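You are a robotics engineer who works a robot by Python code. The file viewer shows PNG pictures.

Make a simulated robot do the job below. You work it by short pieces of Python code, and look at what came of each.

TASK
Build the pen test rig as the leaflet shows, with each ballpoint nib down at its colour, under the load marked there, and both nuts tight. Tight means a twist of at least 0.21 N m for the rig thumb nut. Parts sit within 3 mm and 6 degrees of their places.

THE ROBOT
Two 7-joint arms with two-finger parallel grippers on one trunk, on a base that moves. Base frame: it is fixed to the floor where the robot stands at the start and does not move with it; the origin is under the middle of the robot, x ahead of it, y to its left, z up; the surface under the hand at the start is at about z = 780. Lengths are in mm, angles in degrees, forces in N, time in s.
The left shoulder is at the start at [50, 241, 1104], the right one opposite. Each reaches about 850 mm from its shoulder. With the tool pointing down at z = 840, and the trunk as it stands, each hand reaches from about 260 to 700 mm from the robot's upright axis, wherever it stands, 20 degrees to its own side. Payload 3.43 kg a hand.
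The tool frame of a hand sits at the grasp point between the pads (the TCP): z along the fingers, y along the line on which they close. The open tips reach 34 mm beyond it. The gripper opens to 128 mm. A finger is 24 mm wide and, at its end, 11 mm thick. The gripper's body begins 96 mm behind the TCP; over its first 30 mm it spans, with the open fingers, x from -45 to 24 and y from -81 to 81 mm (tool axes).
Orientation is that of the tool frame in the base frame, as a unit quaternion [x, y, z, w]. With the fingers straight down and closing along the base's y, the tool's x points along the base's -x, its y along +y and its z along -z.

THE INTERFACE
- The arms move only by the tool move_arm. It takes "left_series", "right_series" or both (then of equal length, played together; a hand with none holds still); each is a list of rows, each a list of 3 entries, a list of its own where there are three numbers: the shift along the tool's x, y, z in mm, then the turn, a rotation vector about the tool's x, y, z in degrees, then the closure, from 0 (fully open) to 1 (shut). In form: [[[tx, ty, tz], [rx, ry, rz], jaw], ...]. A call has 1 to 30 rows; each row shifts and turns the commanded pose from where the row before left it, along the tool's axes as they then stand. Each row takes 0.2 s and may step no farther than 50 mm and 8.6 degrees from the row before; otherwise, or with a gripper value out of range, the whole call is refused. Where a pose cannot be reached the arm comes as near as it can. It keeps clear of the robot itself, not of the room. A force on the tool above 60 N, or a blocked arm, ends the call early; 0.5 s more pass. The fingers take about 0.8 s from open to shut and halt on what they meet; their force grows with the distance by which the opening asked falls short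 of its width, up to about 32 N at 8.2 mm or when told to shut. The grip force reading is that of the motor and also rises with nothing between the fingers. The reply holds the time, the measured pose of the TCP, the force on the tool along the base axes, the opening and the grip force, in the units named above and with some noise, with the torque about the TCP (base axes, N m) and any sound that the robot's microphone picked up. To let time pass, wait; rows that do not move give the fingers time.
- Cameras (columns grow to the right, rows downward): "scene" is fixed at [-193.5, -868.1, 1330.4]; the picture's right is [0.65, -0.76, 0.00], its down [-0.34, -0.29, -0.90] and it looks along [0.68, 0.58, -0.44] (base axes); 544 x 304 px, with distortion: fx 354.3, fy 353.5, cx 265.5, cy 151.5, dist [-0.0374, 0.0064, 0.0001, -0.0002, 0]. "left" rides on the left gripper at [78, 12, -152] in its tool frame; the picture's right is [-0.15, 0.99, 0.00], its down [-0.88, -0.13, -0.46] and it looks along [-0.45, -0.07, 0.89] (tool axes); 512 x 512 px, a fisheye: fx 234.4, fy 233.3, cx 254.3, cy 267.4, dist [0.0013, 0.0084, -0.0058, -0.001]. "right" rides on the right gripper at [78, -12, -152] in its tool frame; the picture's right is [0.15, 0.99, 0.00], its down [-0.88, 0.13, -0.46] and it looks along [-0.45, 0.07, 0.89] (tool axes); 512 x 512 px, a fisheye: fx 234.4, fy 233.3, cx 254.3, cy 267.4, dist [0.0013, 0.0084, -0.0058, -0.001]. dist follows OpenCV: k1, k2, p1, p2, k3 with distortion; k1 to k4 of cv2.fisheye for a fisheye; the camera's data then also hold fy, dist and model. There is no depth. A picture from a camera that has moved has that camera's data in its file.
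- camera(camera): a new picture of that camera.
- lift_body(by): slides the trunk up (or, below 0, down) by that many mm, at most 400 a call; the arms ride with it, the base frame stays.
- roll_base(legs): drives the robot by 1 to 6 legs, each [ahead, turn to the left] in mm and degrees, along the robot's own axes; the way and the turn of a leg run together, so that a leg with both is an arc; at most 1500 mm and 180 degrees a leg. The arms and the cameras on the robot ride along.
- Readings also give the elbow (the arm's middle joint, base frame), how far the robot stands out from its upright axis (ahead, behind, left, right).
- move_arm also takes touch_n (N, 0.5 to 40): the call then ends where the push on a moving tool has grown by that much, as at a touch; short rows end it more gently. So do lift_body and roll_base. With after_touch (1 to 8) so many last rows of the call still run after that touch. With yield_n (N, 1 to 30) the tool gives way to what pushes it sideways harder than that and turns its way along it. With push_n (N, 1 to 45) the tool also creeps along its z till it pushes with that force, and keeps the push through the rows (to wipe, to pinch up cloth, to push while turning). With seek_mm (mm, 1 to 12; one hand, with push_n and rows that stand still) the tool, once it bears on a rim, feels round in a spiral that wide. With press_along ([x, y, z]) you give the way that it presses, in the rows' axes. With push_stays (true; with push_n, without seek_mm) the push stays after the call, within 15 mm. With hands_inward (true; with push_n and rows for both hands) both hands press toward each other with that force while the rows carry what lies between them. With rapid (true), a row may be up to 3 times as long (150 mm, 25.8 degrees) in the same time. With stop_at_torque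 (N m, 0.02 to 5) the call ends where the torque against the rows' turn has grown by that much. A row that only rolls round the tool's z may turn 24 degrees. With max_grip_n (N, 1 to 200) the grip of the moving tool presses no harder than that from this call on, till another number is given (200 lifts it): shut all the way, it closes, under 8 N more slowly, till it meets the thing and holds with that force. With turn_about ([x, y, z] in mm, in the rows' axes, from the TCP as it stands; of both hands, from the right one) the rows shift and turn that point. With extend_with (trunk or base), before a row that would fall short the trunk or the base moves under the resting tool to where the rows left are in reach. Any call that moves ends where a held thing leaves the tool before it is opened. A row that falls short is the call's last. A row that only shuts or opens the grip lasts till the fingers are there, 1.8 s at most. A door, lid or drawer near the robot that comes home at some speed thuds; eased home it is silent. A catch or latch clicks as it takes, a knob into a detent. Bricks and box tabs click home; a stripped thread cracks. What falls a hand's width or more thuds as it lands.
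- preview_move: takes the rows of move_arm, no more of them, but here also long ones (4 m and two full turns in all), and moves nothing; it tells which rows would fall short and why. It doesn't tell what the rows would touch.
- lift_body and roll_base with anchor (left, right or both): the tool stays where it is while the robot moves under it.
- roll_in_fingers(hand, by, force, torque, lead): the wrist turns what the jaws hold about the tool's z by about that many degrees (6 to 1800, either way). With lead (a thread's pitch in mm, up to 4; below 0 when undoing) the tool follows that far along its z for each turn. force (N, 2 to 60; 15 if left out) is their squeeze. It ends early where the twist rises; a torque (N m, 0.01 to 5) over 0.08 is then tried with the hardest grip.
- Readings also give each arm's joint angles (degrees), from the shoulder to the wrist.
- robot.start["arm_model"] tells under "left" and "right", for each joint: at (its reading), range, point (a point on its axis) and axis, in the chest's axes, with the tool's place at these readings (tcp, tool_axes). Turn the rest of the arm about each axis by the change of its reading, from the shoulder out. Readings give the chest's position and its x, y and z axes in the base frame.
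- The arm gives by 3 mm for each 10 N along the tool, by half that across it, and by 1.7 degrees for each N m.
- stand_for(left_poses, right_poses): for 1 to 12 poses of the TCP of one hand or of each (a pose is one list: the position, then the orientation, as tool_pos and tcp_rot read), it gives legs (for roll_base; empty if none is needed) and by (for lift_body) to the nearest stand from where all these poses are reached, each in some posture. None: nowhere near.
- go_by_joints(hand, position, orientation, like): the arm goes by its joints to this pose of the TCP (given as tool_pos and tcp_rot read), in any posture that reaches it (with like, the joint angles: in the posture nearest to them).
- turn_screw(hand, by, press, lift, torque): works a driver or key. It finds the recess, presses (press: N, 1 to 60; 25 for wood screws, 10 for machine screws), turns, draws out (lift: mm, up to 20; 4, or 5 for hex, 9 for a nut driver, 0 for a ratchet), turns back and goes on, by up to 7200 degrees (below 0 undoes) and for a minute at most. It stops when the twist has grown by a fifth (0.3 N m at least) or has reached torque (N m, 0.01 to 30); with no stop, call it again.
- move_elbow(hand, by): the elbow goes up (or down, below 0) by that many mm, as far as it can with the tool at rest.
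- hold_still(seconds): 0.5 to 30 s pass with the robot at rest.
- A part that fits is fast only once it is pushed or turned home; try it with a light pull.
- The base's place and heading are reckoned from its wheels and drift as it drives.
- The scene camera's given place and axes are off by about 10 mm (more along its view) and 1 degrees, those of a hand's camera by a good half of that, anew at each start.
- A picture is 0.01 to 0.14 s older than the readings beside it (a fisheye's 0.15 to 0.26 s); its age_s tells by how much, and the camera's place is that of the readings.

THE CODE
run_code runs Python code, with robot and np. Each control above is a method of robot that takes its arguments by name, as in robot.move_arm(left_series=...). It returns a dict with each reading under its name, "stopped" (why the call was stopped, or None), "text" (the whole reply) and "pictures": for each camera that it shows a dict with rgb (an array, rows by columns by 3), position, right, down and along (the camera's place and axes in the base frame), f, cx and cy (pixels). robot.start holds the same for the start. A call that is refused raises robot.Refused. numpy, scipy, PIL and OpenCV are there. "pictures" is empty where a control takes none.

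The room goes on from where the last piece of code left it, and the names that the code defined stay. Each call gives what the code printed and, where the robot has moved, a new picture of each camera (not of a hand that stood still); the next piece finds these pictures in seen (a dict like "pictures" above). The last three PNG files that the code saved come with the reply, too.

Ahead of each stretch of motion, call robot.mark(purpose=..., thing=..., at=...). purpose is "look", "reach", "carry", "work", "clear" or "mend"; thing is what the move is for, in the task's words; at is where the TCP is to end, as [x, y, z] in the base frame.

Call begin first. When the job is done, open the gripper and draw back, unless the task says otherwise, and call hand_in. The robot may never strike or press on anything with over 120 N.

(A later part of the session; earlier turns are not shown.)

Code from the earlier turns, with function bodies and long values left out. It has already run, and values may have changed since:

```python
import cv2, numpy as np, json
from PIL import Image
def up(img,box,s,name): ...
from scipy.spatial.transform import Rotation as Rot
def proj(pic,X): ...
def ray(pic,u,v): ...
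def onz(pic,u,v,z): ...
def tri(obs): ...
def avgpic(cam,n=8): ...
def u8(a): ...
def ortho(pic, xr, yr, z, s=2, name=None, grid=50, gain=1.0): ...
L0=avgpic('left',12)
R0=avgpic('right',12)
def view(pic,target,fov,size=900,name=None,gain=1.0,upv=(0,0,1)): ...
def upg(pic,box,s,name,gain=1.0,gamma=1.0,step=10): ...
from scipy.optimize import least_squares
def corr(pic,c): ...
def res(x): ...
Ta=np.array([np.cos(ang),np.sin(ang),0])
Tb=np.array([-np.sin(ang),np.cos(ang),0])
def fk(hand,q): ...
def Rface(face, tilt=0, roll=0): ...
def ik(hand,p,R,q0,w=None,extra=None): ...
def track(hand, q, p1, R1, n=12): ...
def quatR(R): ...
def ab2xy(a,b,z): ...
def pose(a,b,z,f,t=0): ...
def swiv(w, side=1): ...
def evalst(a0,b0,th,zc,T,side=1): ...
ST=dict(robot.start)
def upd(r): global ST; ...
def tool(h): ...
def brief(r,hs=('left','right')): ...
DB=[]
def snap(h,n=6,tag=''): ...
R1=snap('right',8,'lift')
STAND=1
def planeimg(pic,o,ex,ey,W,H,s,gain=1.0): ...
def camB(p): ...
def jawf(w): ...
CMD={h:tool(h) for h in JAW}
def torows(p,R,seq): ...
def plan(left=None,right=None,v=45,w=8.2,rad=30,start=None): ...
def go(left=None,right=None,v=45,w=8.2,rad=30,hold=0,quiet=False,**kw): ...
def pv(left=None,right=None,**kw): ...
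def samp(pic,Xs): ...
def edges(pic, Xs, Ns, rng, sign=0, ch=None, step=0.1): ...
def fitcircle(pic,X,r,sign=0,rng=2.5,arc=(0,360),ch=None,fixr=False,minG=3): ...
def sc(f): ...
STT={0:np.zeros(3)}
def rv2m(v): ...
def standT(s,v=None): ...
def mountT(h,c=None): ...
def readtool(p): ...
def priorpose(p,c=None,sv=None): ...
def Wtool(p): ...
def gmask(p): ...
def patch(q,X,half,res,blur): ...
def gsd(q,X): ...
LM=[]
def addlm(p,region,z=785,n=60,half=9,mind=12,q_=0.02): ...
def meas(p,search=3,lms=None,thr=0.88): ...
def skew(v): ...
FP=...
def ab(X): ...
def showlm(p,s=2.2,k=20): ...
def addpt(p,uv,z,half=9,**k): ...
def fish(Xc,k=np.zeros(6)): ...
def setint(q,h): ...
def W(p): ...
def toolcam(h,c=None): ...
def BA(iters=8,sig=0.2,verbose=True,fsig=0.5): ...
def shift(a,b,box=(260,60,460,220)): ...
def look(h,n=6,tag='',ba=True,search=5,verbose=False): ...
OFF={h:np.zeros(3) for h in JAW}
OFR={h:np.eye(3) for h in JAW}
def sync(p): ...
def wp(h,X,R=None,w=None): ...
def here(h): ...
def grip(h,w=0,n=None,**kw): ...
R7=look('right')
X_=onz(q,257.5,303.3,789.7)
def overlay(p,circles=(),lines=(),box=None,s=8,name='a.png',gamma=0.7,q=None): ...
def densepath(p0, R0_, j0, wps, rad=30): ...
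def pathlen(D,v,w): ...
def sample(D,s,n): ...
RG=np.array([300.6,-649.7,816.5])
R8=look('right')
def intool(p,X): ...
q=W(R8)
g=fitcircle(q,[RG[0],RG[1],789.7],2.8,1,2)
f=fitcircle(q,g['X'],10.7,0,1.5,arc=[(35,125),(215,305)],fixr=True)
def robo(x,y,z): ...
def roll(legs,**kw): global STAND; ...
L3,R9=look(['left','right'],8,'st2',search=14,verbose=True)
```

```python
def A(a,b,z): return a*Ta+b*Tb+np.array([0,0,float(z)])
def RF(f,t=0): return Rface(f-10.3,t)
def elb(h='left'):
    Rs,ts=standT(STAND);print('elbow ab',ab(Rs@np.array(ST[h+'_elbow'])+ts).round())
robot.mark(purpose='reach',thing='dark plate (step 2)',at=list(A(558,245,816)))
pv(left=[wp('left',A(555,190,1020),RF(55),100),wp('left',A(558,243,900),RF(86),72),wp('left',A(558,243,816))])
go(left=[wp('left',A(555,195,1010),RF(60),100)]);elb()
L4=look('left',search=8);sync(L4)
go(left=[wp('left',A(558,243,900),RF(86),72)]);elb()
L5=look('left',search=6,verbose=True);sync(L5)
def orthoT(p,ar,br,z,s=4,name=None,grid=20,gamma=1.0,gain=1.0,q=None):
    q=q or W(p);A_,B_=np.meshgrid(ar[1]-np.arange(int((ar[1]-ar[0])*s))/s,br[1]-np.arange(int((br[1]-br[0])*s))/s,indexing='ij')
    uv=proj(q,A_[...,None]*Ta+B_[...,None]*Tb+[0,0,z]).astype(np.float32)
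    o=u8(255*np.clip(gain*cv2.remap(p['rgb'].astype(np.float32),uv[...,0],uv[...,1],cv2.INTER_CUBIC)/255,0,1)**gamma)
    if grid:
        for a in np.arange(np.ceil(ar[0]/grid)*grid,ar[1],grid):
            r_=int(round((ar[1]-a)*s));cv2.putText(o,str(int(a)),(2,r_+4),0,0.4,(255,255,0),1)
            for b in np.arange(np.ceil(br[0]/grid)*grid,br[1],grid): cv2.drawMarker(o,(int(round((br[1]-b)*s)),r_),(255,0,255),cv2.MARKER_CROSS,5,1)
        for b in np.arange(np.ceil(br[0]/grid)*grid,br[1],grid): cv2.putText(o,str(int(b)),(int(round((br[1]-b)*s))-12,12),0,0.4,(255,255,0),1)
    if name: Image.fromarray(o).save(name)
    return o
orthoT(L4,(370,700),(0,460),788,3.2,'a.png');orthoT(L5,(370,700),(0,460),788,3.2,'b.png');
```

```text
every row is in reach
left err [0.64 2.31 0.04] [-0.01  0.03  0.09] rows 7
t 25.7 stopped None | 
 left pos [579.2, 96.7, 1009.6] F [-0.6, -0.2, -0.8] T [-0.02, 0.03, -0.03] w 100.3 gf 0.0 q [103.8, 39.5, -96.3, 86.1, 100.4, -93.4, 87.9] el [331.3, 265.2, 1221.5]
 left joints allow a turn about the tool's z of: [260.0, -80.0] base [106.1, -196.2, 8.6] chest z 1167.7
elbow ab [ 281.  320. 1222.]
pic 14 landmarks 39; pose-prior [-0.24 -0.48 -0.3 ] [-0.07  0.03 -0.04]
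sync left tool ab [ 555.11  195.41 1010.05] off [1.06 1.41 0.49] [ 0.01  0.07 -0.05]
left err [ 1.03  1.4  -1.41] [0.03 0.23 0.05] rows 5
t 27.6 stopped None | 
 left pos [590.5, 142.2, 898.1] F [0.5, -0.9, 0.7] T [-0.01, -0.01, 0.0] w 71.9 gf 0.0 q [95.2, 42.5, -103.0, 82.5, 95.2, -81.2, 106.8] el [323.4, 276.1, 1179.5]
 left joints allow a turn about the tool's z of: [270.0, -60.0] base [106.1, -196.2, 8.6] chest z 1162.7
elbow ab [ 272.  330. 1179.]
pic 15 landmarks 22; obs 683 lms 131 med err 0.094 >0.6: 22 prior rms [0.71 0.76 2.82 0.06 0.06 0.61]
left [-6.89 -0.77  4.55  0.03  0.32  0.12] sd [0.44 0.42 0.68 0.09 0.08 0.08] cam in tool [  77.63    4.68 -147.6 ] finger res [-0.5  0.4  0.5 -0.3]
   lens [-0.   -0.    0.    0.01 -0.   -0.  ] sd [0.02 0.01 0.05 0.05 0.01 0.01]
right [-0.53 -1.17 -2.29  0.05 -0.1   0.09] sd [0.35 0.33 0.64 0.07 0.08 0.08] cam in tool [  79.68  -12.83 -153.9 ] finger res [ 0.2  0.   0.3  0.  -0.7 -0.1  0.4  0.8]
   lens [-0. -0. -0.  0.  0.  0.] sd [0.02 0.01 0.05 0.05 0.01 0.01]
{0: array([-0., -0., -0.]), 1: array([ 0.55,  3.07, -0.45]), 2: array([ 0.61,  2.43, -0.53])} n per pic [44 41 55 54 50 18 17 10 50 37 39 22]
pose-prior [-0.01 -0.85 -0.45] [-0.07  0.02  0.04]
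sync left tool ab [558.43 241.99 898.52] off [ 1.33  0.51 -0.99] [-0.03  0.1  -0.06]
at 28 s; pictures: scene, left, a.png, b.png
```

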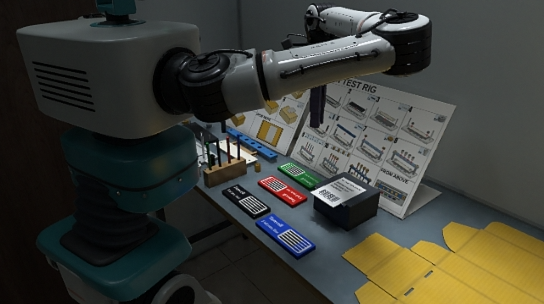

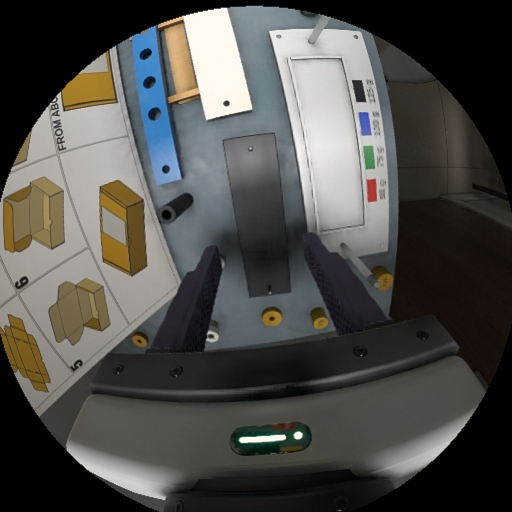

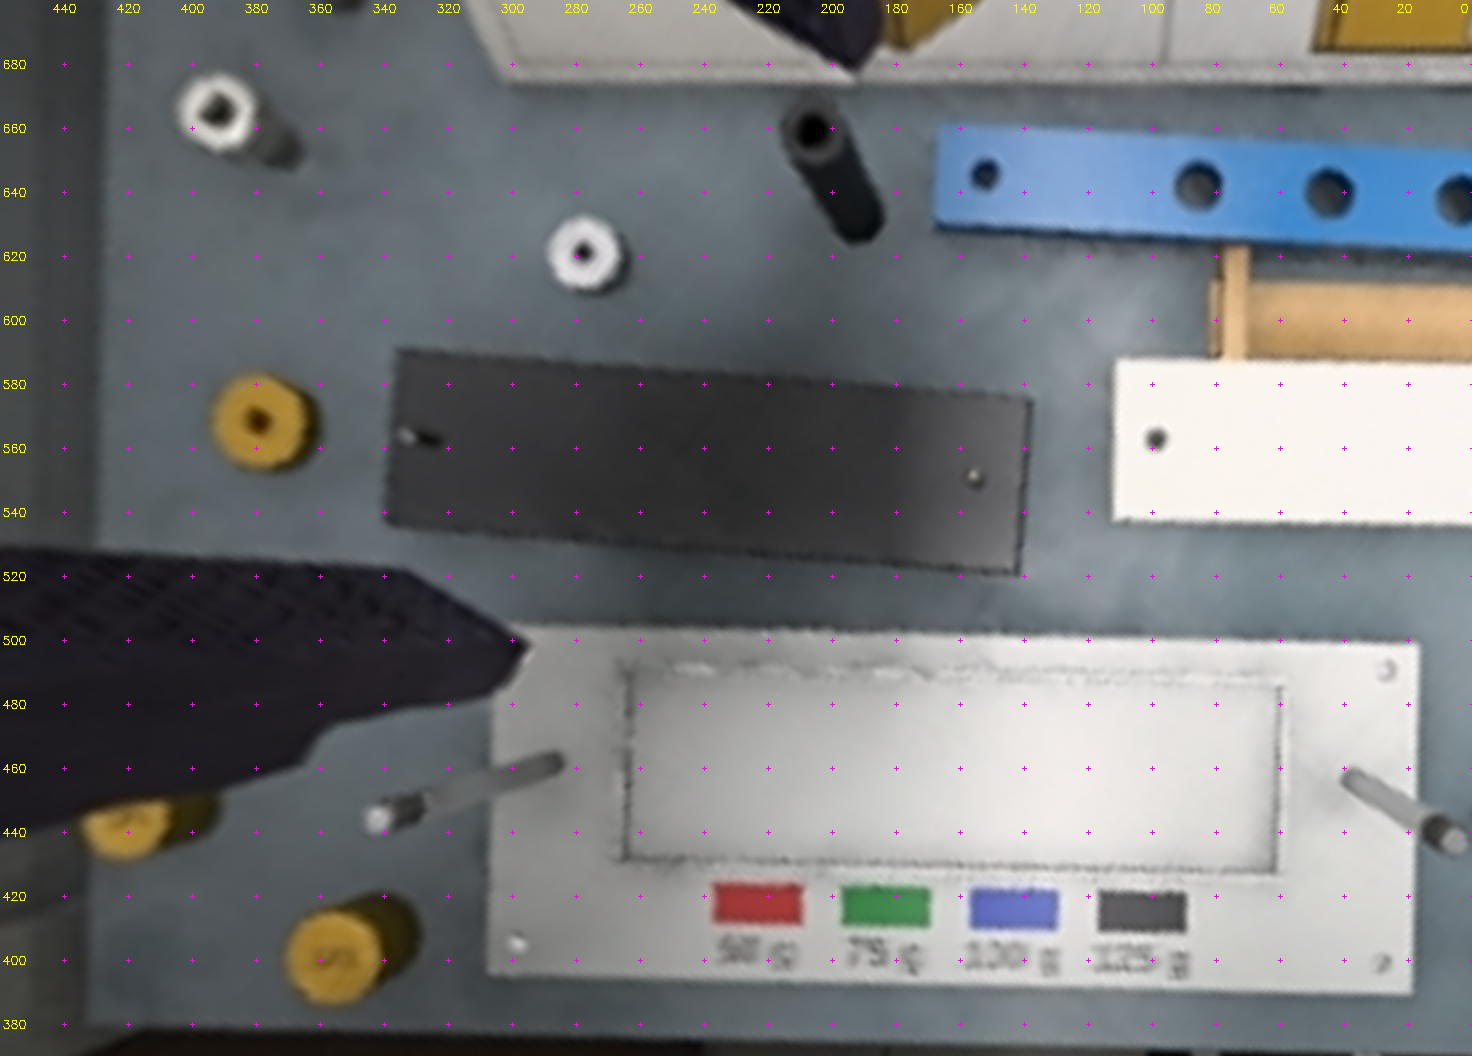

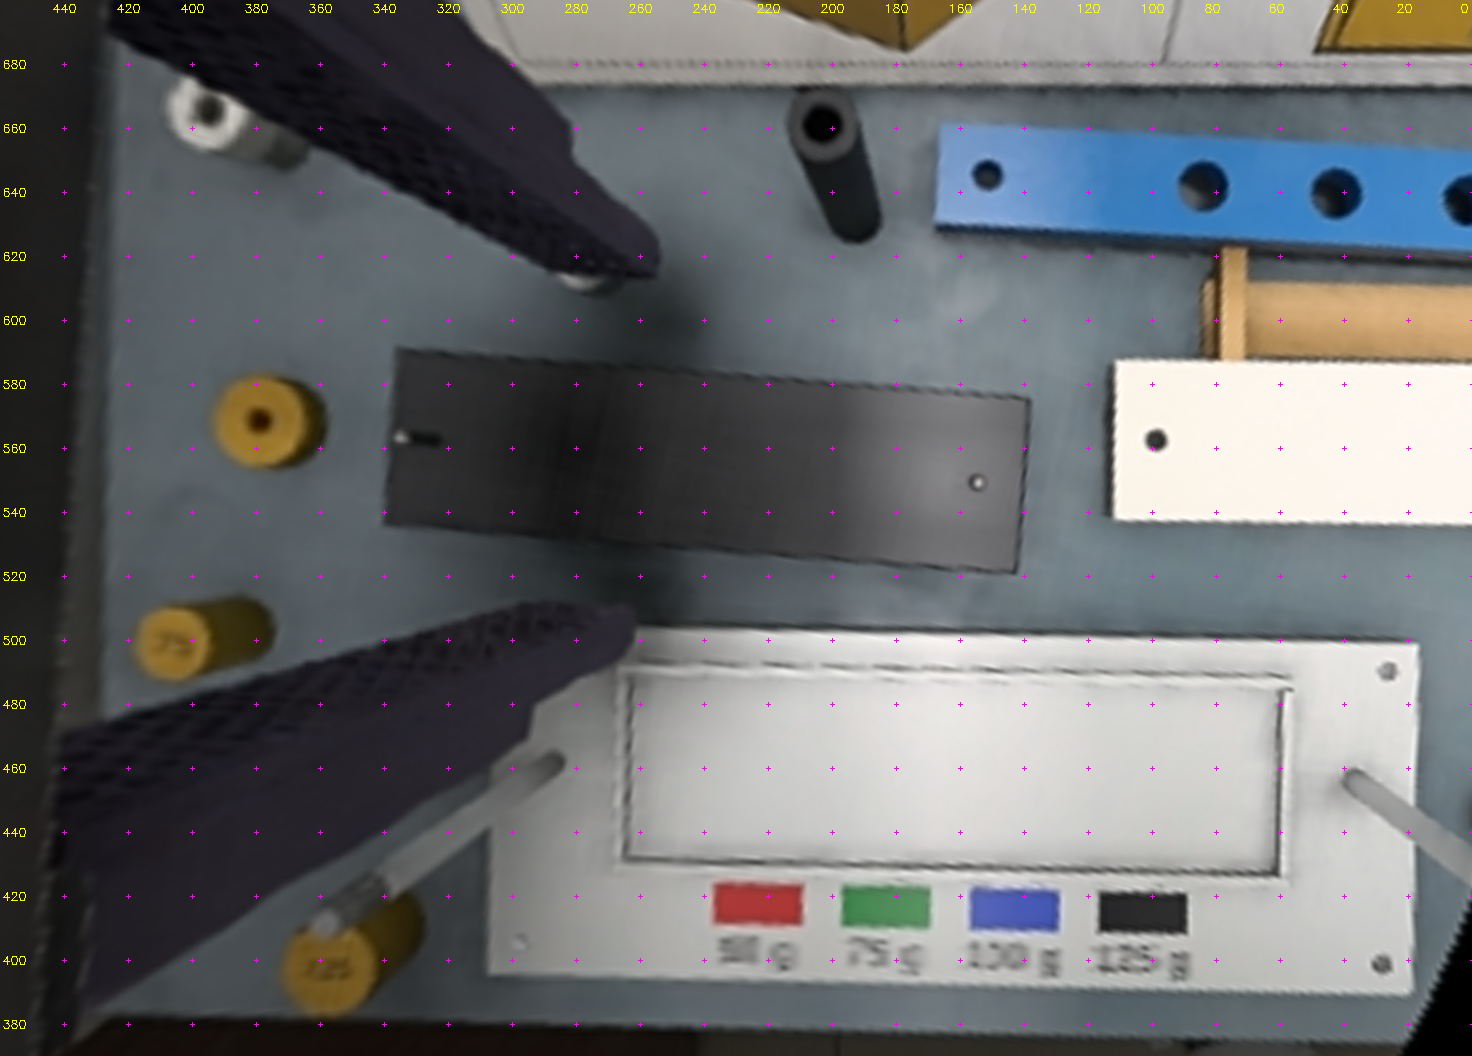

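```python
def killregion(ar,br,until=None):
    for l in LM:
        a,b,z=ab(l['X'])
        if ar[0]<a<ar[1] and br[0]<b<br[1]:
            if until is None: l['dead']=True
            else: l['until']=min(until,l.get('until',1e9))
# drop features that are not flat; add sharp flat ones
for l in LM:
    if l.get('e',0)>0.3: l['dead']=True
killregion((380,520),(270,450));killregion((420,470),(-70,60))
def addab(p,a,b,z,half=8,**k): return addpt(p,proj(W(p),A(a,b,z)),z,half,**k)
for b,a in ((223,417.5),(183,417),(143,416),(103,415)):
    for db in (-12,12): addab(L5,a,b+db,788,8)
    addab(L5,a-15,b,788,11)
for a,b in ((490.5,26.5),(399,28.5),(405,298)): addab(L5,a,b,788.5,6)
for a,b in ((562.7,98.7),): addab(L5,a,b,788,6,name='card')
for uv in [(108,181),(145,200),(143,277),(103,240),(131,216),(112,248),(135,266),(108,268),(64,110),(112,105),(62,130),(70,322),(106,310),(62,372)]: addpt(L5,uv,800,9)
for p in DB[-4:]+DB[:4]: meas(p,6)
BA(7,verbose=False)
for p in DB: meas(p,2)
BA(4)
print(np.array([np.r_[ab(l['X']),len(l['obs']),l.get('e',0)] for l in LM[-30:]]).round(1))
def rectpts(x,n=24,m=6):
    a,b,th,L,Wd,z=x[:6];u=np.cos(np.radians(th))*Tb+np.sin(np.radians(th))*Ta;v=np.cos(np.radians(th))*Ta-np.sin(np.radians(th))*Tb;c=A(a,b,z);P_=[];N=[];S=[]
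    for k,(nn,half,tt,ln,cnt) in enumerate(((v,Wd/2,u,L,n),(-v,Wd/2,u,L,n),(u,L/2,v,Wd,m+2),(-u,L/2,v,Wd,m+2))):
        for t in np.linspace(-ln/2+4,ln/2-4,cnt): P_.append(c+nn*half+tt*t);N.append(nn);S.append(k)
    return np.array(P_),np.array(N),np.array(S)
def visible(p,X):
    uv=np.round(proj(W(p),X)).astype(int);ok=(uv>2).all(1)&(uv<509).all(1);uv=np.clip(uv,0,511);return ok&(gmask(p)[uv[:,1],uv[:,0]]>0)
def fitrect(ps,x0,sign=0,free=(0,1,2,3,4,5),rng=2.5,sides=None,ch=None,verbose=True,thick=0):
    # with thick>0 an edge whose side face is in view is taken at the foot of that face (the outline)
    x=np.array(x0,float);free=list(free)
    for it in range(3):
        P_,N,S=rectpts(x);E=[]
        for i,p in enumerate(ps):
            q=W(p);dz=np.where(((q['position']-P_)*N).sum(1)>0,-thick,0)[:,None]*np.array([0,0,1.]);Q=P_+dz
            off,g=edges(q,Q,N,rng if it==0 else min(rng,1.5),sign,ch);m=(g>3)&visible(p,Q)
            if sides is not None: m&=np.isin(S,sides[i])
            if m.sum()==0: continue
            E.append((q['position'],Q[m]+off[m,None]*N[m]-q['position'],np.where(m)[0],dz[m,2],gsd(q,P_.mean(0))))
        def f(d):
            y=x.copy();y[free]+=d;P2,N2,_=rectpts(y);r=[]
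            for c,D,ix,dz,g in E:
                Xi=c+D*((y[5]+dz-c[2])/D[:,2])[:,None];r.append(((Xi-P2[ix])*N2[ix]).sum(1)/g)
            return np.concatenate(r+[1e-3*d])
        s=least_squares(f,np.zeros(len(free)),loss='cauchy',f_scale=0.15);x[free]+=s.x
    if verbose:
        k=0;o=[]
        for c,D,ix,dz,g in E: r=s.fun[k:k+len(ix)]*g;k+=len(ix);o.append([round(float(np.median(r[S[ix]==j])),2) if (S[ix]==j).any() else None for j in range(4)])
        print('rect a,b,th,L,W,z',x.round(2),'res',o)
    return x
PL=fitrect([L3,L4,L5,L0],[555.5,239.5,4.3,198,54,788],1,thick=8)
BS=fitrect([L3,L4,L5,L0],[447.5,162.5,1.2,290,110,788],-1)
upg(L5,(275,20,400,270),5,'a.png',gamma=1.5);upg(L5,(210,120,310,310),6,'b.png',gamma=0.7);
```

```text
obs 691 lms 123 med err 0.092 >0.6: 16 prior rms [0.7  0.74 2.84 0.05 0.07 0.62]
left [-6.96 -1.02  4.43 -0.04  0.33  0.14] sd [0.43 0.42 0.68 0.08 0.08 0.08] cam in tool [  77.92    4.65 -147.6 ] finger res [-0.5  0.4  0.5 -0.2]
   lens [-0.   -0.01  0.    0.01 -0.   -0.  ] sd [0.02 0.01 0.05 0.05 0.01 0.01]
right [-0.47 -1.18 -2.26  0.04 -0.12  0.1 ] sd [0.34 0.33 0.64 0.07 0.08 0.08] cam in tool [  79.69  -12.77 -153.88] finger res [ 0.2  0.   0.3 -0.  -0.7 -0.1  0.4  0.8]
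   lens [-0.   -0.    0.    0.01  0.    0.  ] sd [0.02 0.01 0.05 0.05 0.01 0.01]
{0: array([-0., -0., -0.]), 1: array([ 0.69,  2.92, -0.48]), 2: array([ 1.09,  2.47, -0.58])} n per pic [44 41 52 51 48 17 18 10 51 36 46 35]
[[ 418.6  210.9  789.     7.     0.1]
 [ 418.9  234.8  789.5    7.     0.1]
 [ 402.5  223.   788.     1.     0. ]
 [ 417.9  170.8  788.4    7.     0.1]
 [ 418.5  194.8  789.6    7.     0.1]
 [ 403.   183.   788.5    3.     0. ]
 [ 417.1  131.1  788.8    7.     0.1]
 [ 417.4  155.1  789.4    7.     0.1]
 [ 402.   142.9  788.6    2.     0.1]
 [ 416.    91.1  788.6    7.     0.1]
 [ 416.3  115.1  789.     7.     0.1]
 [ 400.   103.   788.     1.     0. ]
 [ 491.1   26.4  788.7    7.     0.1]
 [ 400.3   28.7  789.4    7.     0.2]
 [ 405.   298.   788.5    1.     0. ]
 [ 563.3   98.6  788.9    8.     0.1]
 [ 715.9  140.4  800.     1.     0. ]
 [ 680.2  177.9  792.6    4.     0.1]
 [ 718.3  270.4  800.     1.     0. ]
 [ 755.1  207.2  800.     1.     0. ]
 [ 692.4  188.5  814.4    4.     0.4]
 [ 746.   221.1  800.     1.     0. ]
 [ 722.8  252.9  800.     1.     0. ]
 [ 767.4  246.1  800.     1.     0. ]
 [ 757.3   21.8  800.     1.     0. ]
 [ 689.1   53.1  795.7    3.     0.6]
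 [ 767.    47.   800.     1.     0. ]
 [ 922.1  324.6  800.     1.     0. ]
 [ 813.2  311.   800.     1.     0. ]
 [1107.3  472.5  800.     1.     0. ]]
rect a,b,th,L,W,z [556.86 239.81   4.48 201.95  57.03 784.9 ] res [[-0.09, 0.07, 0.05, 0.05], [-0.04, 0.05, -0.27, 0.02], [-0.0, -0.09, 0.37, -0.02], [0.07, 0.05, -0.08, -0.4]]
rect a,b,th,L,W,z [447.84 162.32   1.26 289.11 109.46 787.89] res [[0.1, -0.14, 0.58, -0.08], [-0.08, 0.01, -0.16, 0.04], [0.03, 0.04, -0.23, -0.28], [-0.07, -0.03, -0.0, 0.2]]
at 28 s; pictures: a.png, b.png
```

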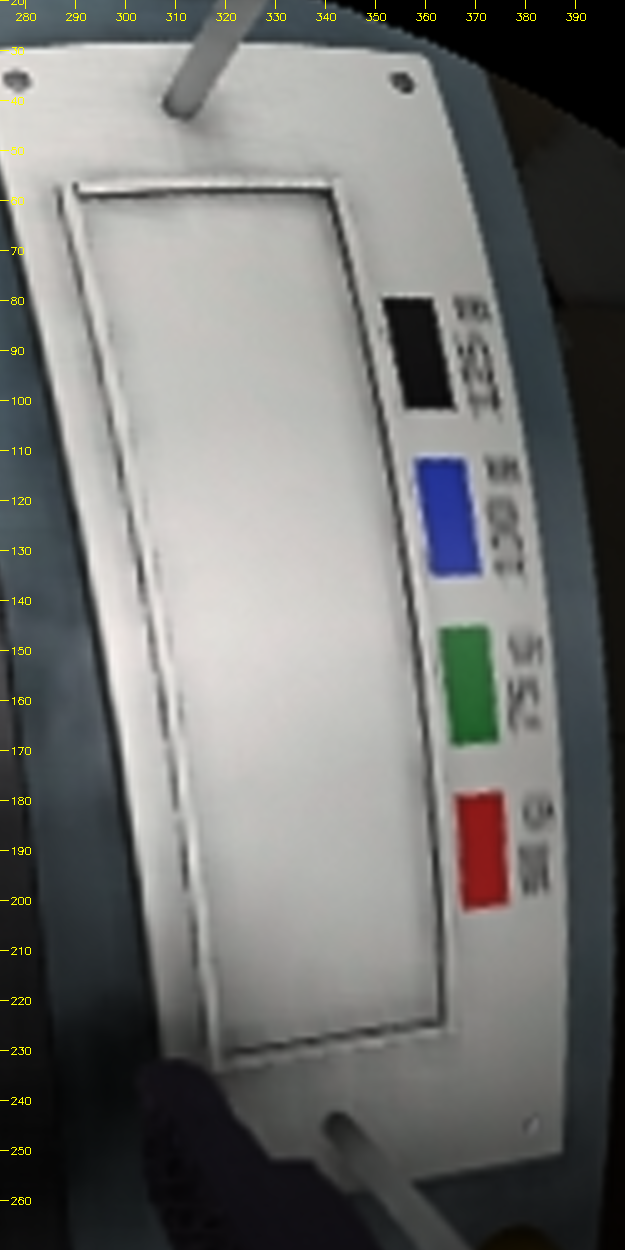

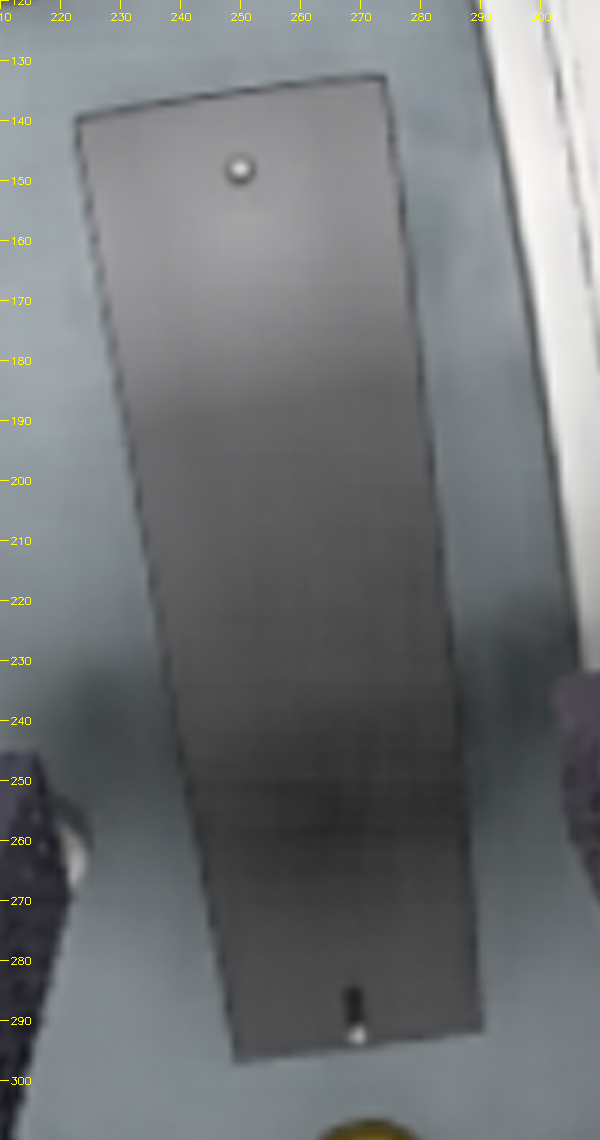

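```python
def cylmeas(p,X,r,z0,z1,sign=0,rng=2.5,n=12,q=None,ch=None,usemask=True):
    # silhouette of an upright cylinder: rows of (z, normal, offset of centre, radius)
    q=q or W(p);d=np.array([X[0],X[1],0])-q['position']*[1,1,0];d/=np.linalg.norm(d);nn=np.array([-d[1],d[0],0]);zs=np.linspace(z0,z1,n)
    C=np.stack([np.full(n,X[0]),np.full(n,X[1]),zs],1);N=np.tile(nn,(n,1))
    o1,g1=edges(q,C+r*N,N,rng,sign,ch);o2,g2=edges(q,C-r*N,-N,rng,sign,ch);m=(g1>2.5)&(g2>2.5)
    if usemask: m&=visible(p,C+(r+1)*N)&visible(p,C-(r+1)*N)
    return zs[m],nn,((o1-o2)/2)[m],(r+(o1+o2)/2)[m],np.linalg.norm(C.mean(0)-q['position'])/234
def fitcyl(ps,X,r,z0,z1,sign=0,rng=2.5,verbose=True,**k):
    X=np.array(X,float)[:2].copy()
    for it in range(2):
        M=[cylmeas(p,X,r,z0,z1,sign,rng if it==0 else min(rng,1.5),**k) for p in ps]
        f=lambda d:np.concatenate([(m[1][:2]@d-m[2])/m[4] for m in M]+[0.01*d])
        s=least_squares(f,np.zeros(2),loss='cauchy',f_scale=0.15);X+=s.x;r=np.median(np.concatenate([m[3] for m in M]))
    if verbose: print('cyl ab',ab(np.r_[X,0])[:2].round(2),'d %.2f'%(2*r),[(len(m[0]),round(float(np.median(m[2]-m[1][:2]@s.x)),2),round(2*float(np.median(m[3])),1)) if len(m[0]) else None for m in M])
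    return X,r
SL,_=fitcyl([L0,L3,L4,L5,R0,R1],A(462.5,287,0),3.3,792,850,0)
SR,_=fitcyl([L0,L3,L4,L5,R0,R1],A(457,37,0),3.3,792,850,0)
print(ab(np.r_[(SL+SR)/2,0]),np.linalg.norm(SL-SR),np.degrees(np.arctan2(*(ab(np.r_[SL-SR,0])[:2]))))
RIG=dict(c=A(447.84,162.32,0),th=1.26)
def rigax():
    t=np.radians(RIG['th']);return np.cos(t)*Ta-np.sin(t)*Tb,np.cos(t)*Tb+np.sin(t)*Ta
va,ub=rigax()
import matplotlib;matplotlib.use('Agg');import matplotlib.pyplot as plt
fig,ax=plt.subplots(2,2,figsize=(14,9))
for p in (L3,L4,L5):
    q=W(p);c=RIG['c']+12*va+[0,0,788.5]
    for k,(n_,t_,h_,ln) in enumerate(((va,ub,29,60),(-va,ub,29,60),(ub,va,101,18),(-ub,va,101,18))):
        t=np.arange(-7,9,.1);I=samp(q,c+(h_+t)[:,None,None]*n_+np.linspace(-ln,ln,40)[None,:,None]*t_).mean((1,2));ax.flat[k].plot(h_+t,I,label='%d cam %s'%(p['id'],np.round([(q['position']-c)@n_-h_,q['position'][2]-788.5])));ax.flat[k].legend();ax.flat[k].grid(True)
plt.tight_layout();plt.savefig('a.png');plt.close()
```

```text
cyl ab [462.24 287.6 ] d 8.03 [(12, -0.05, 8.2), (11, -0.3, 7.6), (11, -0.04, 7.8), None, (8, 0.21, 8.1), (6, 0.28, 8.3)]
cyl ab [457.04  37.19] d 7.58 [(12, 0.03, 8.0), (12, 0.25, 7.2), (12, -0.07, 7.8), (7, -0.14, 7.9), (12, -0.09, 7.6), (12, -0.04, 7.4)]
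[459.64092319 162.39170222   0.        ] 250.46393232881388 1.190766256644283
Traceback (most recent call last):
  File "code32", line 24, in <module>
    import matplotlib;matplotlib.use('Agg');import matplotlib.pyplot as plt
    ^^^^^^^^^^^^^^^^^
ModuleNotFoundError: No module named 'matplotlib'
at 28 s; pictures: none, as the robot has not moved
```

```python
def plot(curves,size=(700,420),xr=None,yr=(0,255),step=1):
    im=np.full((size[1],size[0],3),255,np.uint8);col=[(220,0,0),(0,150,0),(0,0,220),(200,0,200),(200,120,0),(0,160,160)]
    xr=xr or (min(c[0].min() for c in curves),max(c[0].max() for c in curves))
    for x in np.arange(np.ceil(xr[0]/step)*step,xr[1],step):
        X_=int((x-xr[0])/(xr[1]-xr[0])*size[0]);cv2.line(im,(X_,0),(X_,size[1]),(220,220,220));cv2.putText(im,'%g'%x,(X_-10,size[1]-4),0,.35,(0,0,0))
    for i,(x,y,lab) in enumerate(curves):
        cv2.polylines(im,[np.stack([(x-xr[0])/(xr[1]-xr[0])*size[0],size[1]-(y-yr[0])/(yr[1]-yr[0])*size[1]],1).astype(np.int32)],False,col[i%6],1,cv2.LINE_AA);cv2.putText(im,lab,(5,size[1]-24-14*i),0,.4,col[i%6])
    return im
RIG=dict(c=A(459.7,162.35,0),th=1.23);va,ub=rigax()
ims=[]
for k,(n_,t_,h_,ln) in enumerate(((va,ub,29,60),(-va,ub,29,60),(ub,va,101,18),(-ub,va,101,18))):
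    cv_=[]
    for p in (L3,L4,L5):
        q=W(p);c=RIG['c']+[0,0,788.5]
        t=np.arange(-7,9,.1);I=samp(q,c+(h_+t)[:,None,None]*n_+np.linspace(-ln,ln,40)[None,:,None]*t_).mean((1,2));cv_.append((h_+t,I,'side %d pic %d cam %s'%(k,p['id'],np.round([(q['position']-c)@n_-h_,q['position'][2]-788.5]))))
    ims.append(plot(cv_))
Image.fromarray(np.vstack([np.hstack(ims[:2]),np.hstack(ims[2:])])).save('a.png')
```

```text
at 28 s; pictures: a.png
```

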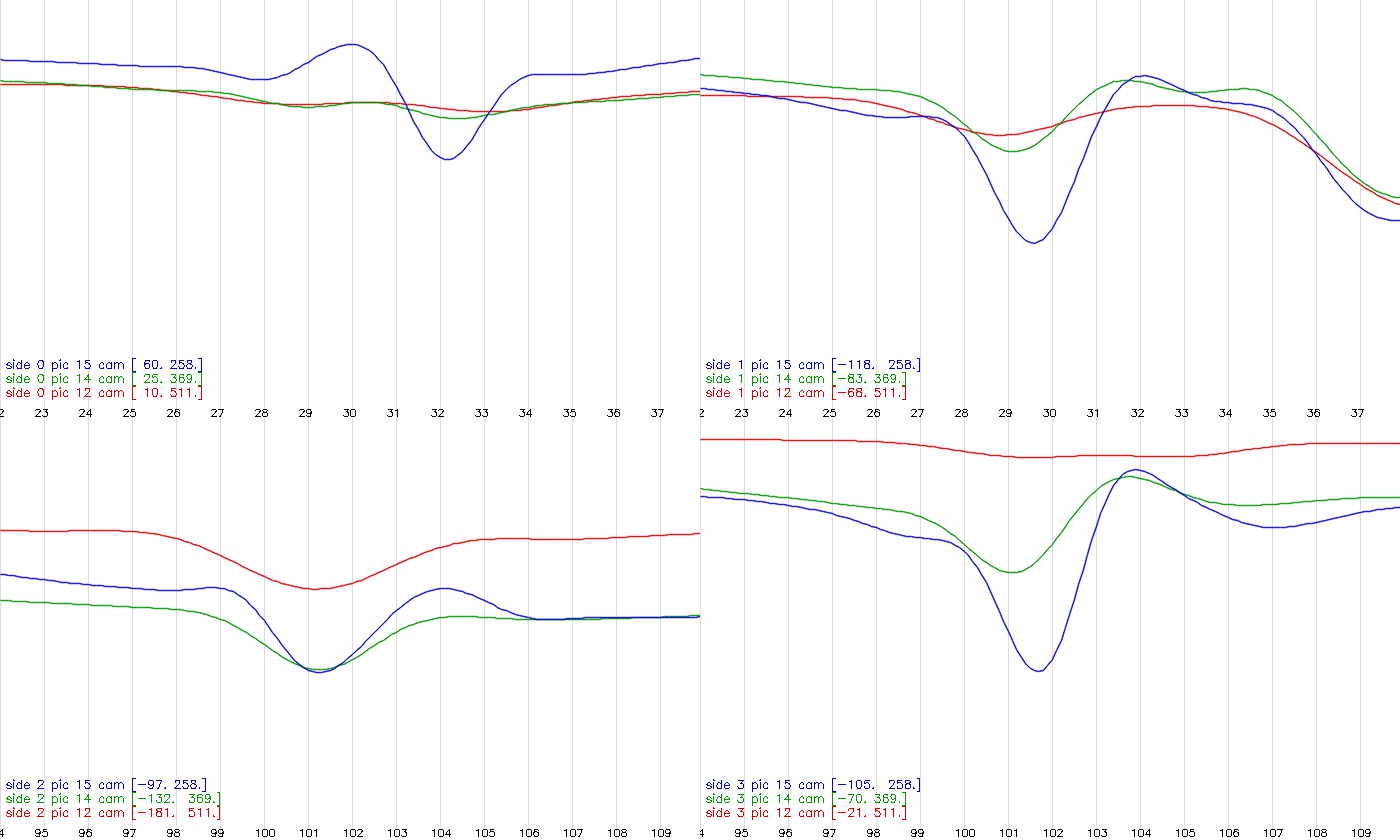

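```python
FP['left']+=[([0,-35.95,34],(219.2,256.2)),([0,35.95,34],(303.6,245.2))]
go(left=[wp('left',A(PL[0],PL[1],840),RF(90-PL[2]),66),wp('left',A(PL[0],PL[1],816.3))],v=30,rad=10);elb()
L6=look('left');sync(L6)
PL=fitrect([L4,L5,L6],[PL[0],PL[1],PL[2],200.5,56.5,787],1,thick=7)
upg(L6,(190,90,330,350),4,'a.png',gamma=0.7);
```

```text
left err [ 1.45  1.05 -0.09] [-0.01  0.26  0.33] rows 4
t 29.3 stopped None | 
 left pos [588.4, 140.4, 817.2] F [-0.2, -0.2, 0.7] T [0.0, 0.02, 0.02] w 66.1 gf 0.0 q [86.6, 40.5, -105.2, 79.8, 90.5, -72.5, 107.0] el [330.6, 267.0, 1142.6]
 left joints allow a turn about the tool's z of: [270.0, -60.0] base [106.1, -196.2, 8.6] chest z 1165.2
elbow ab [ 281.  322. 1143.]
pic 16 landmarks 27; pose-prior [ 0.54 -1.47 -0.31] [-0.04 -0.01  0.34]
sync left tool ab [557.45 237.89 817.66] off [ 1.63 -1.06  0.37] [-0.07  0.02  0.08]
rect a,b,th,L,W,z [556.98 240.08   4.51 202.39  57.23 784.71] res [[-0.14, 0.1, -0.16, -0.07], [-0.12, -0.09, 0.3, 0.04], [0.09, -0.02, None, -0.0]]
at 30 s; pictures: scene, left, a.png
```

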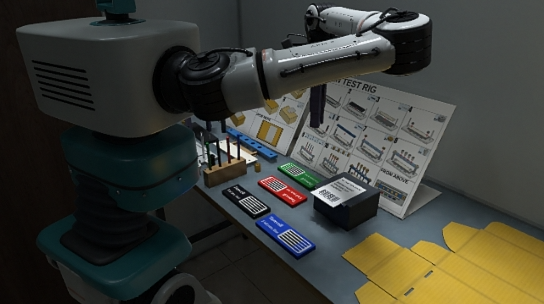

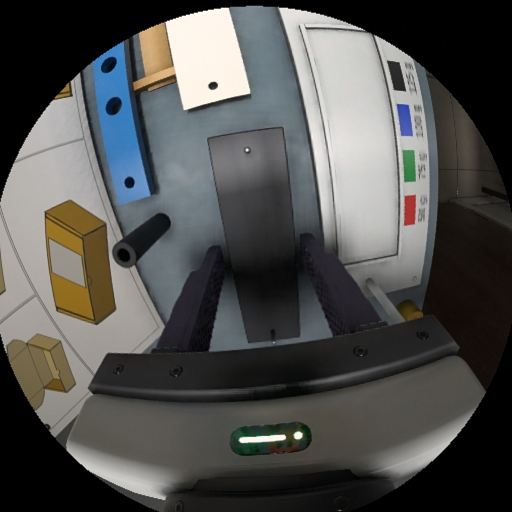

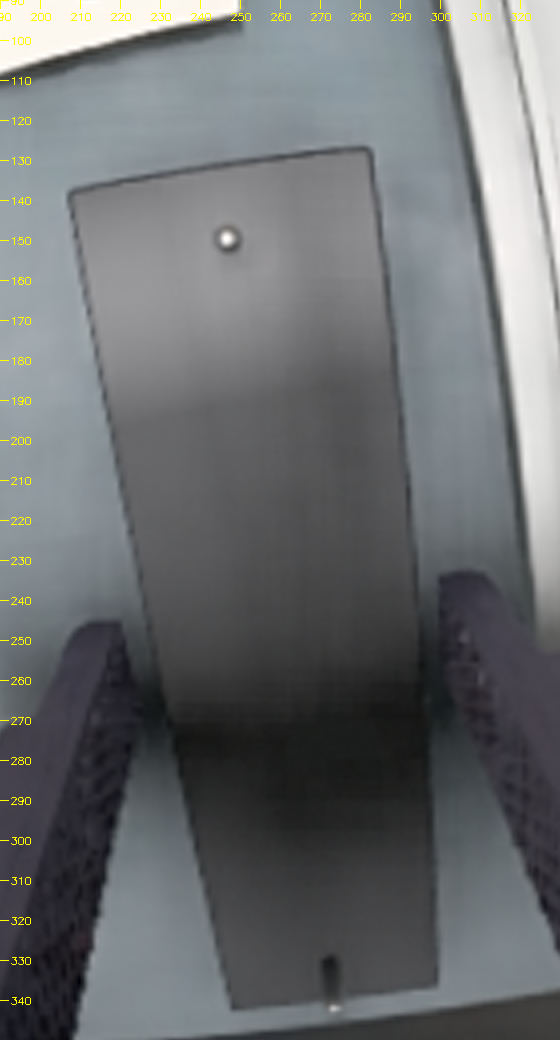

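```python
n=avgpic('left',4);print('settled?',shift(L6['rgb'],n['rgb'],(300,40,440,220)))
go(left=[wp('left',A(PL[0],PL[1],815.3))],touch_n=4)
grip('left',0,25)
L7=look('left');sync(L7)
PL=fitrect([L7],[PL[0],PL[1],PL[2],200.6,56.6,786],1,thick=6,free=(0,1,2,3,4))
upg(L7,(190,90,330,350),4,'a.png',gamma=0.7);Image.fromarray(showlm(L7,2.4)).save('b.png')
```

```text
settled? [ 0. -0.]
left err [-0.06  0.71  1.07] [-0.03  0.1  -0.25] rows 1
t 30.4 stopped None | 
 left pos [586.8, 142.3, 816.0] F [0.2, -0.7, -0.6] T [0.0, -0.02, -0.03] w 66.1 gf 0.1 q [86.4, 40.8, -105.2, 79.9, 90.3, -72.3, 106.2] el [331.4, 269.4, 1141.2]
 left joints allow a turn about the tool's z of: [270.0, -60.0] base [106.1, -196.2, 8.6] chest z 1165.2
t 31.4 stopped None | 
 left pos [586.7, 142.4, 816.0] F [-0.3, -0.1, 0.0] T [-0.09, -0.02, 0.01] w 55.2 gf 26.2 q [86.4, 40.9, -105.2, 79.9, 90.3, -72.3, 106.2] el [331.4, 269.4, 1141.2]
 left joints allow a turn about the tool's z of: [270.0, -60.0] base [106.1, -196.2, 8.6] chest z 1165.2
pic 17 landmarks 27; pose-prior [ 0.22 -0.61 -0.69] [-0.04 -0.06 -0.05]
sync left tool ab [555.68 240.53 815.7 ] off [ 0.43 -0.3   0.76] [-0.03  0.06 -0.33]
rect a,b,th,L,W,z [555.77 239.72   4.53 201.19  56.87 786.  ] res [[-0.0, -0.02, None, 0.0]]
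at 32 s; pictures: scene, left, a.png, b.png
```

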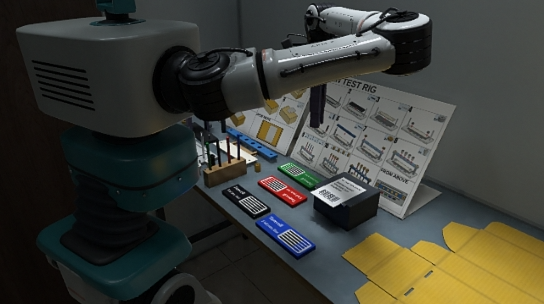

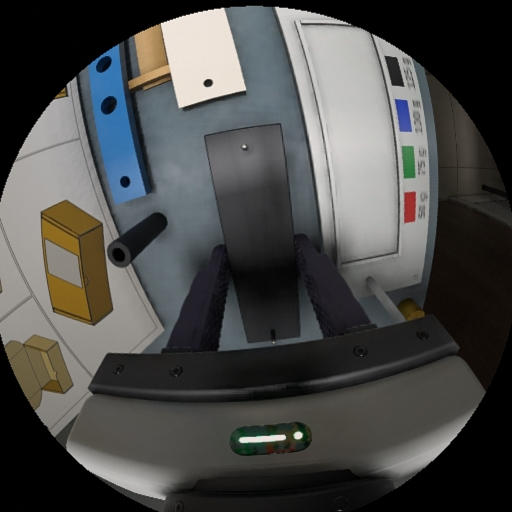

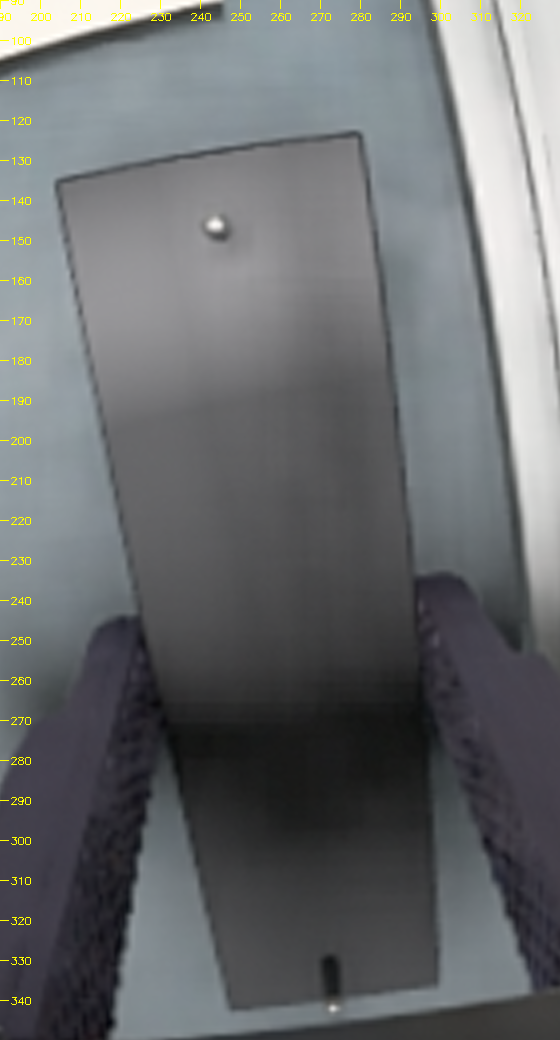

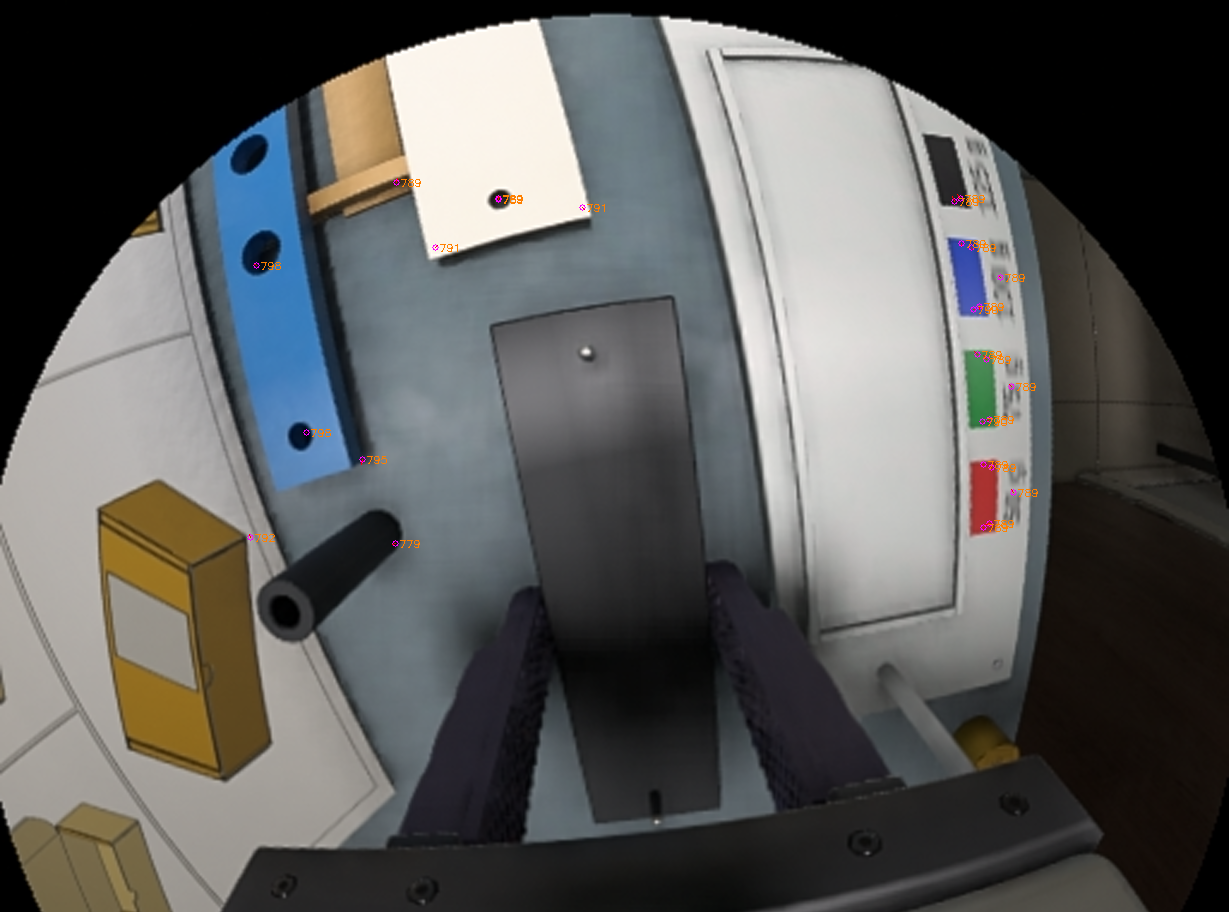

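```python
killregion((515,600),(130,345),until=15)
def held_target(h,ptool,Xw,R): return np.array(Xw)-R@ptool
t7,R7_=Wtool(L7);plc=R7_.T@(A(PL[0],PL[1]-0.2,780)-t7);plyaw=90-PL[2]-(np.degrees(np.arctan2(-R7_[1,0],-R7_[0,0]))+10.3);print(plc,plyaw)
Rp=RF(90-RIG['th']-plyaw)
tgt=held_target('left',plc,RIG['c']+[0,0,788.5],Rp)
robot.mark(purpose='carry',thing='dark plate into the base',at=list(tgt))
go(left=[wp('left',A(555,238,850)),wp('left',A(530,166,852)),wp('left',tgt+[0,0,26],Rp),wp('left',tgt+[0,0,7])],v=35,rad=20);elb()
L8=look('left');sync(L8);print(ST['left_mean force'])
t,R=Wtool(L8);c=t+R@plc;print('predicted plate',ab(c),'rig',ab(RIG['c']))
PL2=fitrect([L8],[*ab(c)[:2],RIG['th'],201.0,56.87,c[2]+6],1,free=(0,1,2,4),rng=1.5)
upg(L8,(190,90,340,350),4.5,'a.png',gamma=0.9);
```

```text
[ 1.0024423  -0.14775586 35.69899472] 0.16084657399704838
left err [0.85 1.64 0.17] [ 0.22  0.12 -0.29] rows 7
t 33.7 stopped None | 
 left pos [479.9, 83.5, 830.6] F [-0.4, -0.8, -1.6] T [0.13, 0.01, -0.01] w 55.5 gf 25.2 q [89.5, 49.9, -108.0, 111.2, 82.8, -73.1, 132.5] el [298.9, 301.3, 1157.2]
 left joints allow a turn about the tool's z of: [300.0, -40.0] base [106.1, -196.2, 8.6] chest z 1164.9
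elbow ab [ 244.  349. 1157.]
pic 18 landmarks 22; pose-prior [-0.61 -1.13  0.54] [-0.01  0.01 -0.13]
sync left tool ab [459.62 164.2  831.35] off [0.64 0.82 0.91] [ 0.15  0.06 -0.44]
[-0.17, -0.28, -0.81]
predicted plate [459.72354924 163.30911075 795.64593885] rig [459.7  162.35   0.  ]
rect a,b,th,L,W,z [459.65 163.04   1.44 201.    56.49 801.65] res [[0.02, 0.0, None, -0.0]]
at 34 s; pictures: scene, left, a.png
```

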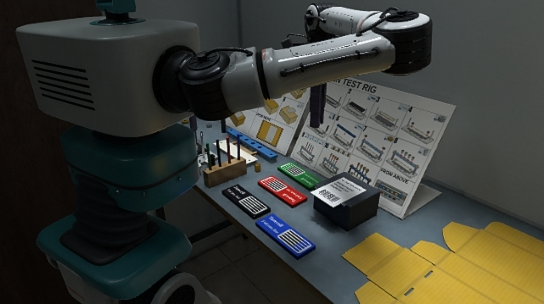

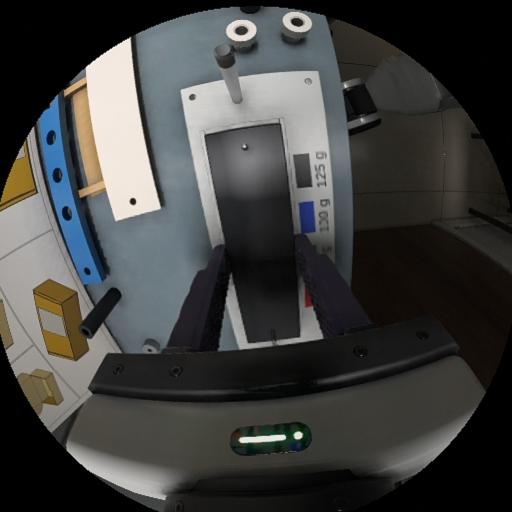

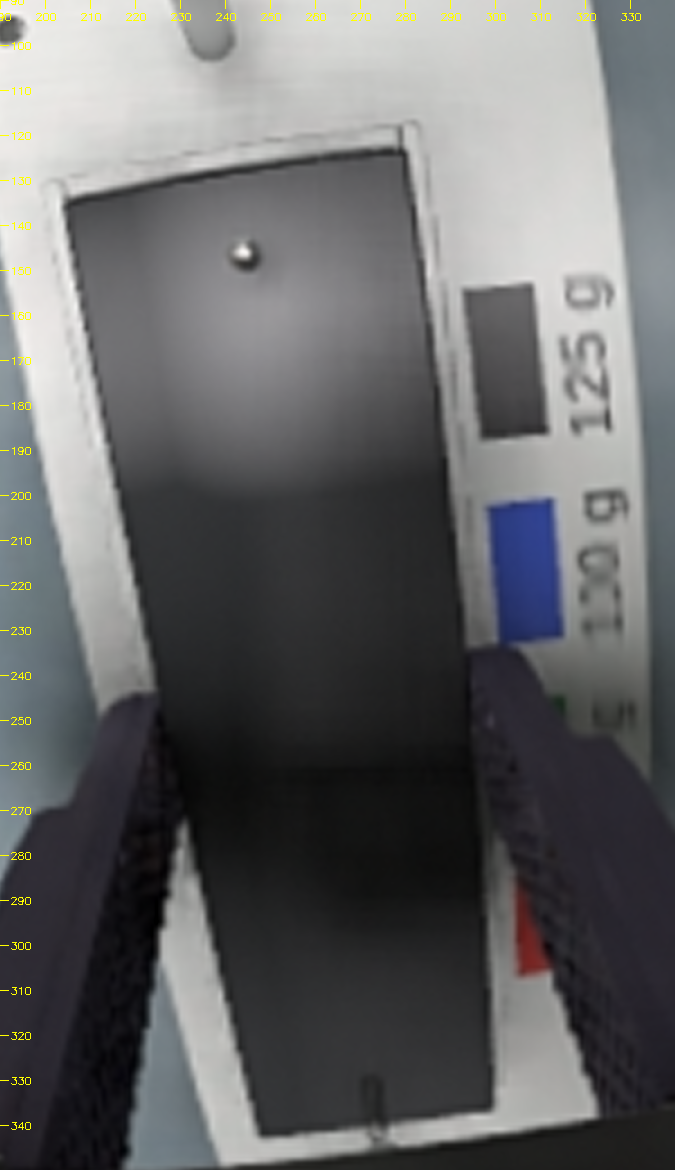

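```python
t,R=Wtool(L8);corr_=RIG['c']-A(459.67,163.15,0)
Rn=rv2m([0,0,np.radians(0.2)])@R
go(left=[wp('left',t+corr_+[0,0,-2],RF(np.degrees(np.arctan2(-Rn[1,0],-Rn[0,0]))+10.3)),wp('left',t+corr_+[0,0,-9])],v=1.6,rad=1,touch_n=3)
L9=look('left');sync(L9);print(ST['left_mean force'],ST['left_wrist_torque'])
t,R=Wtool(L9);c=t+R@plc;print('predicted plate',ab(c),'rig',ab(RIG['c']))
PL2=fitrect([L9],[*ab(c)[:2],RIG['th'],201.0,56.87,c[2]+6],1,free=(0,1,2,4),rng=1.5)
upg(L9,(190,90,340,350),4.5,'a.png',gamma=0.9);
```

```text
left err [1.15 2.83 8.97] [ 0.24  0.13 -0.24] rows 7
t 35.5 stopped stopped in row 4 (left hand): the force on the tool changed by as much as was asked; the commanded pose now lies on the row's line, as far along as the tool got | 
 left pos [480.1, 83.9, 830.4] F [-0.4, 0.4, -2.1] T [0.1, -0.02, 0.01] w 55.7 gf 25.6 q [89.5, 49.9, -107.9, 111.1, 82.8, -73.2, 132.7] el [292.8, 300.9, 1155.1]
 left joints allow a turn about the tool's z of: [300.0, -40.0] ; stopped in row 4 (left hand): the force on the tool changed by as much as was asked; the commanded pose now lies on the row's line, as far along as the tool got base [106.1, -196.2, 8.6] chest z 1164.9
pic 19 landmarks 22; pose-prior [0.1  0.17 0.57] [ 0.04 -0.02 -0.04]
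sync left tool ab [460.03 164.26 830.96] off [-0.1  -1.25  0.56] [ 0.1  -0.01 -0.04]
[-0.21, -0.11, -1.26] [0.03, -0.06, 0.01]
predicted plate [460.10069623 163.36473488 795.25473126] rig [459.7  162.35   0.  ]
rect a,b,th,L,W,z [459.97 163.03   1.13 201.    56.6  801.25] res [[-0.0, -0.0, None, 0.0]]
at 36 s; pictures: scene, a.png
```

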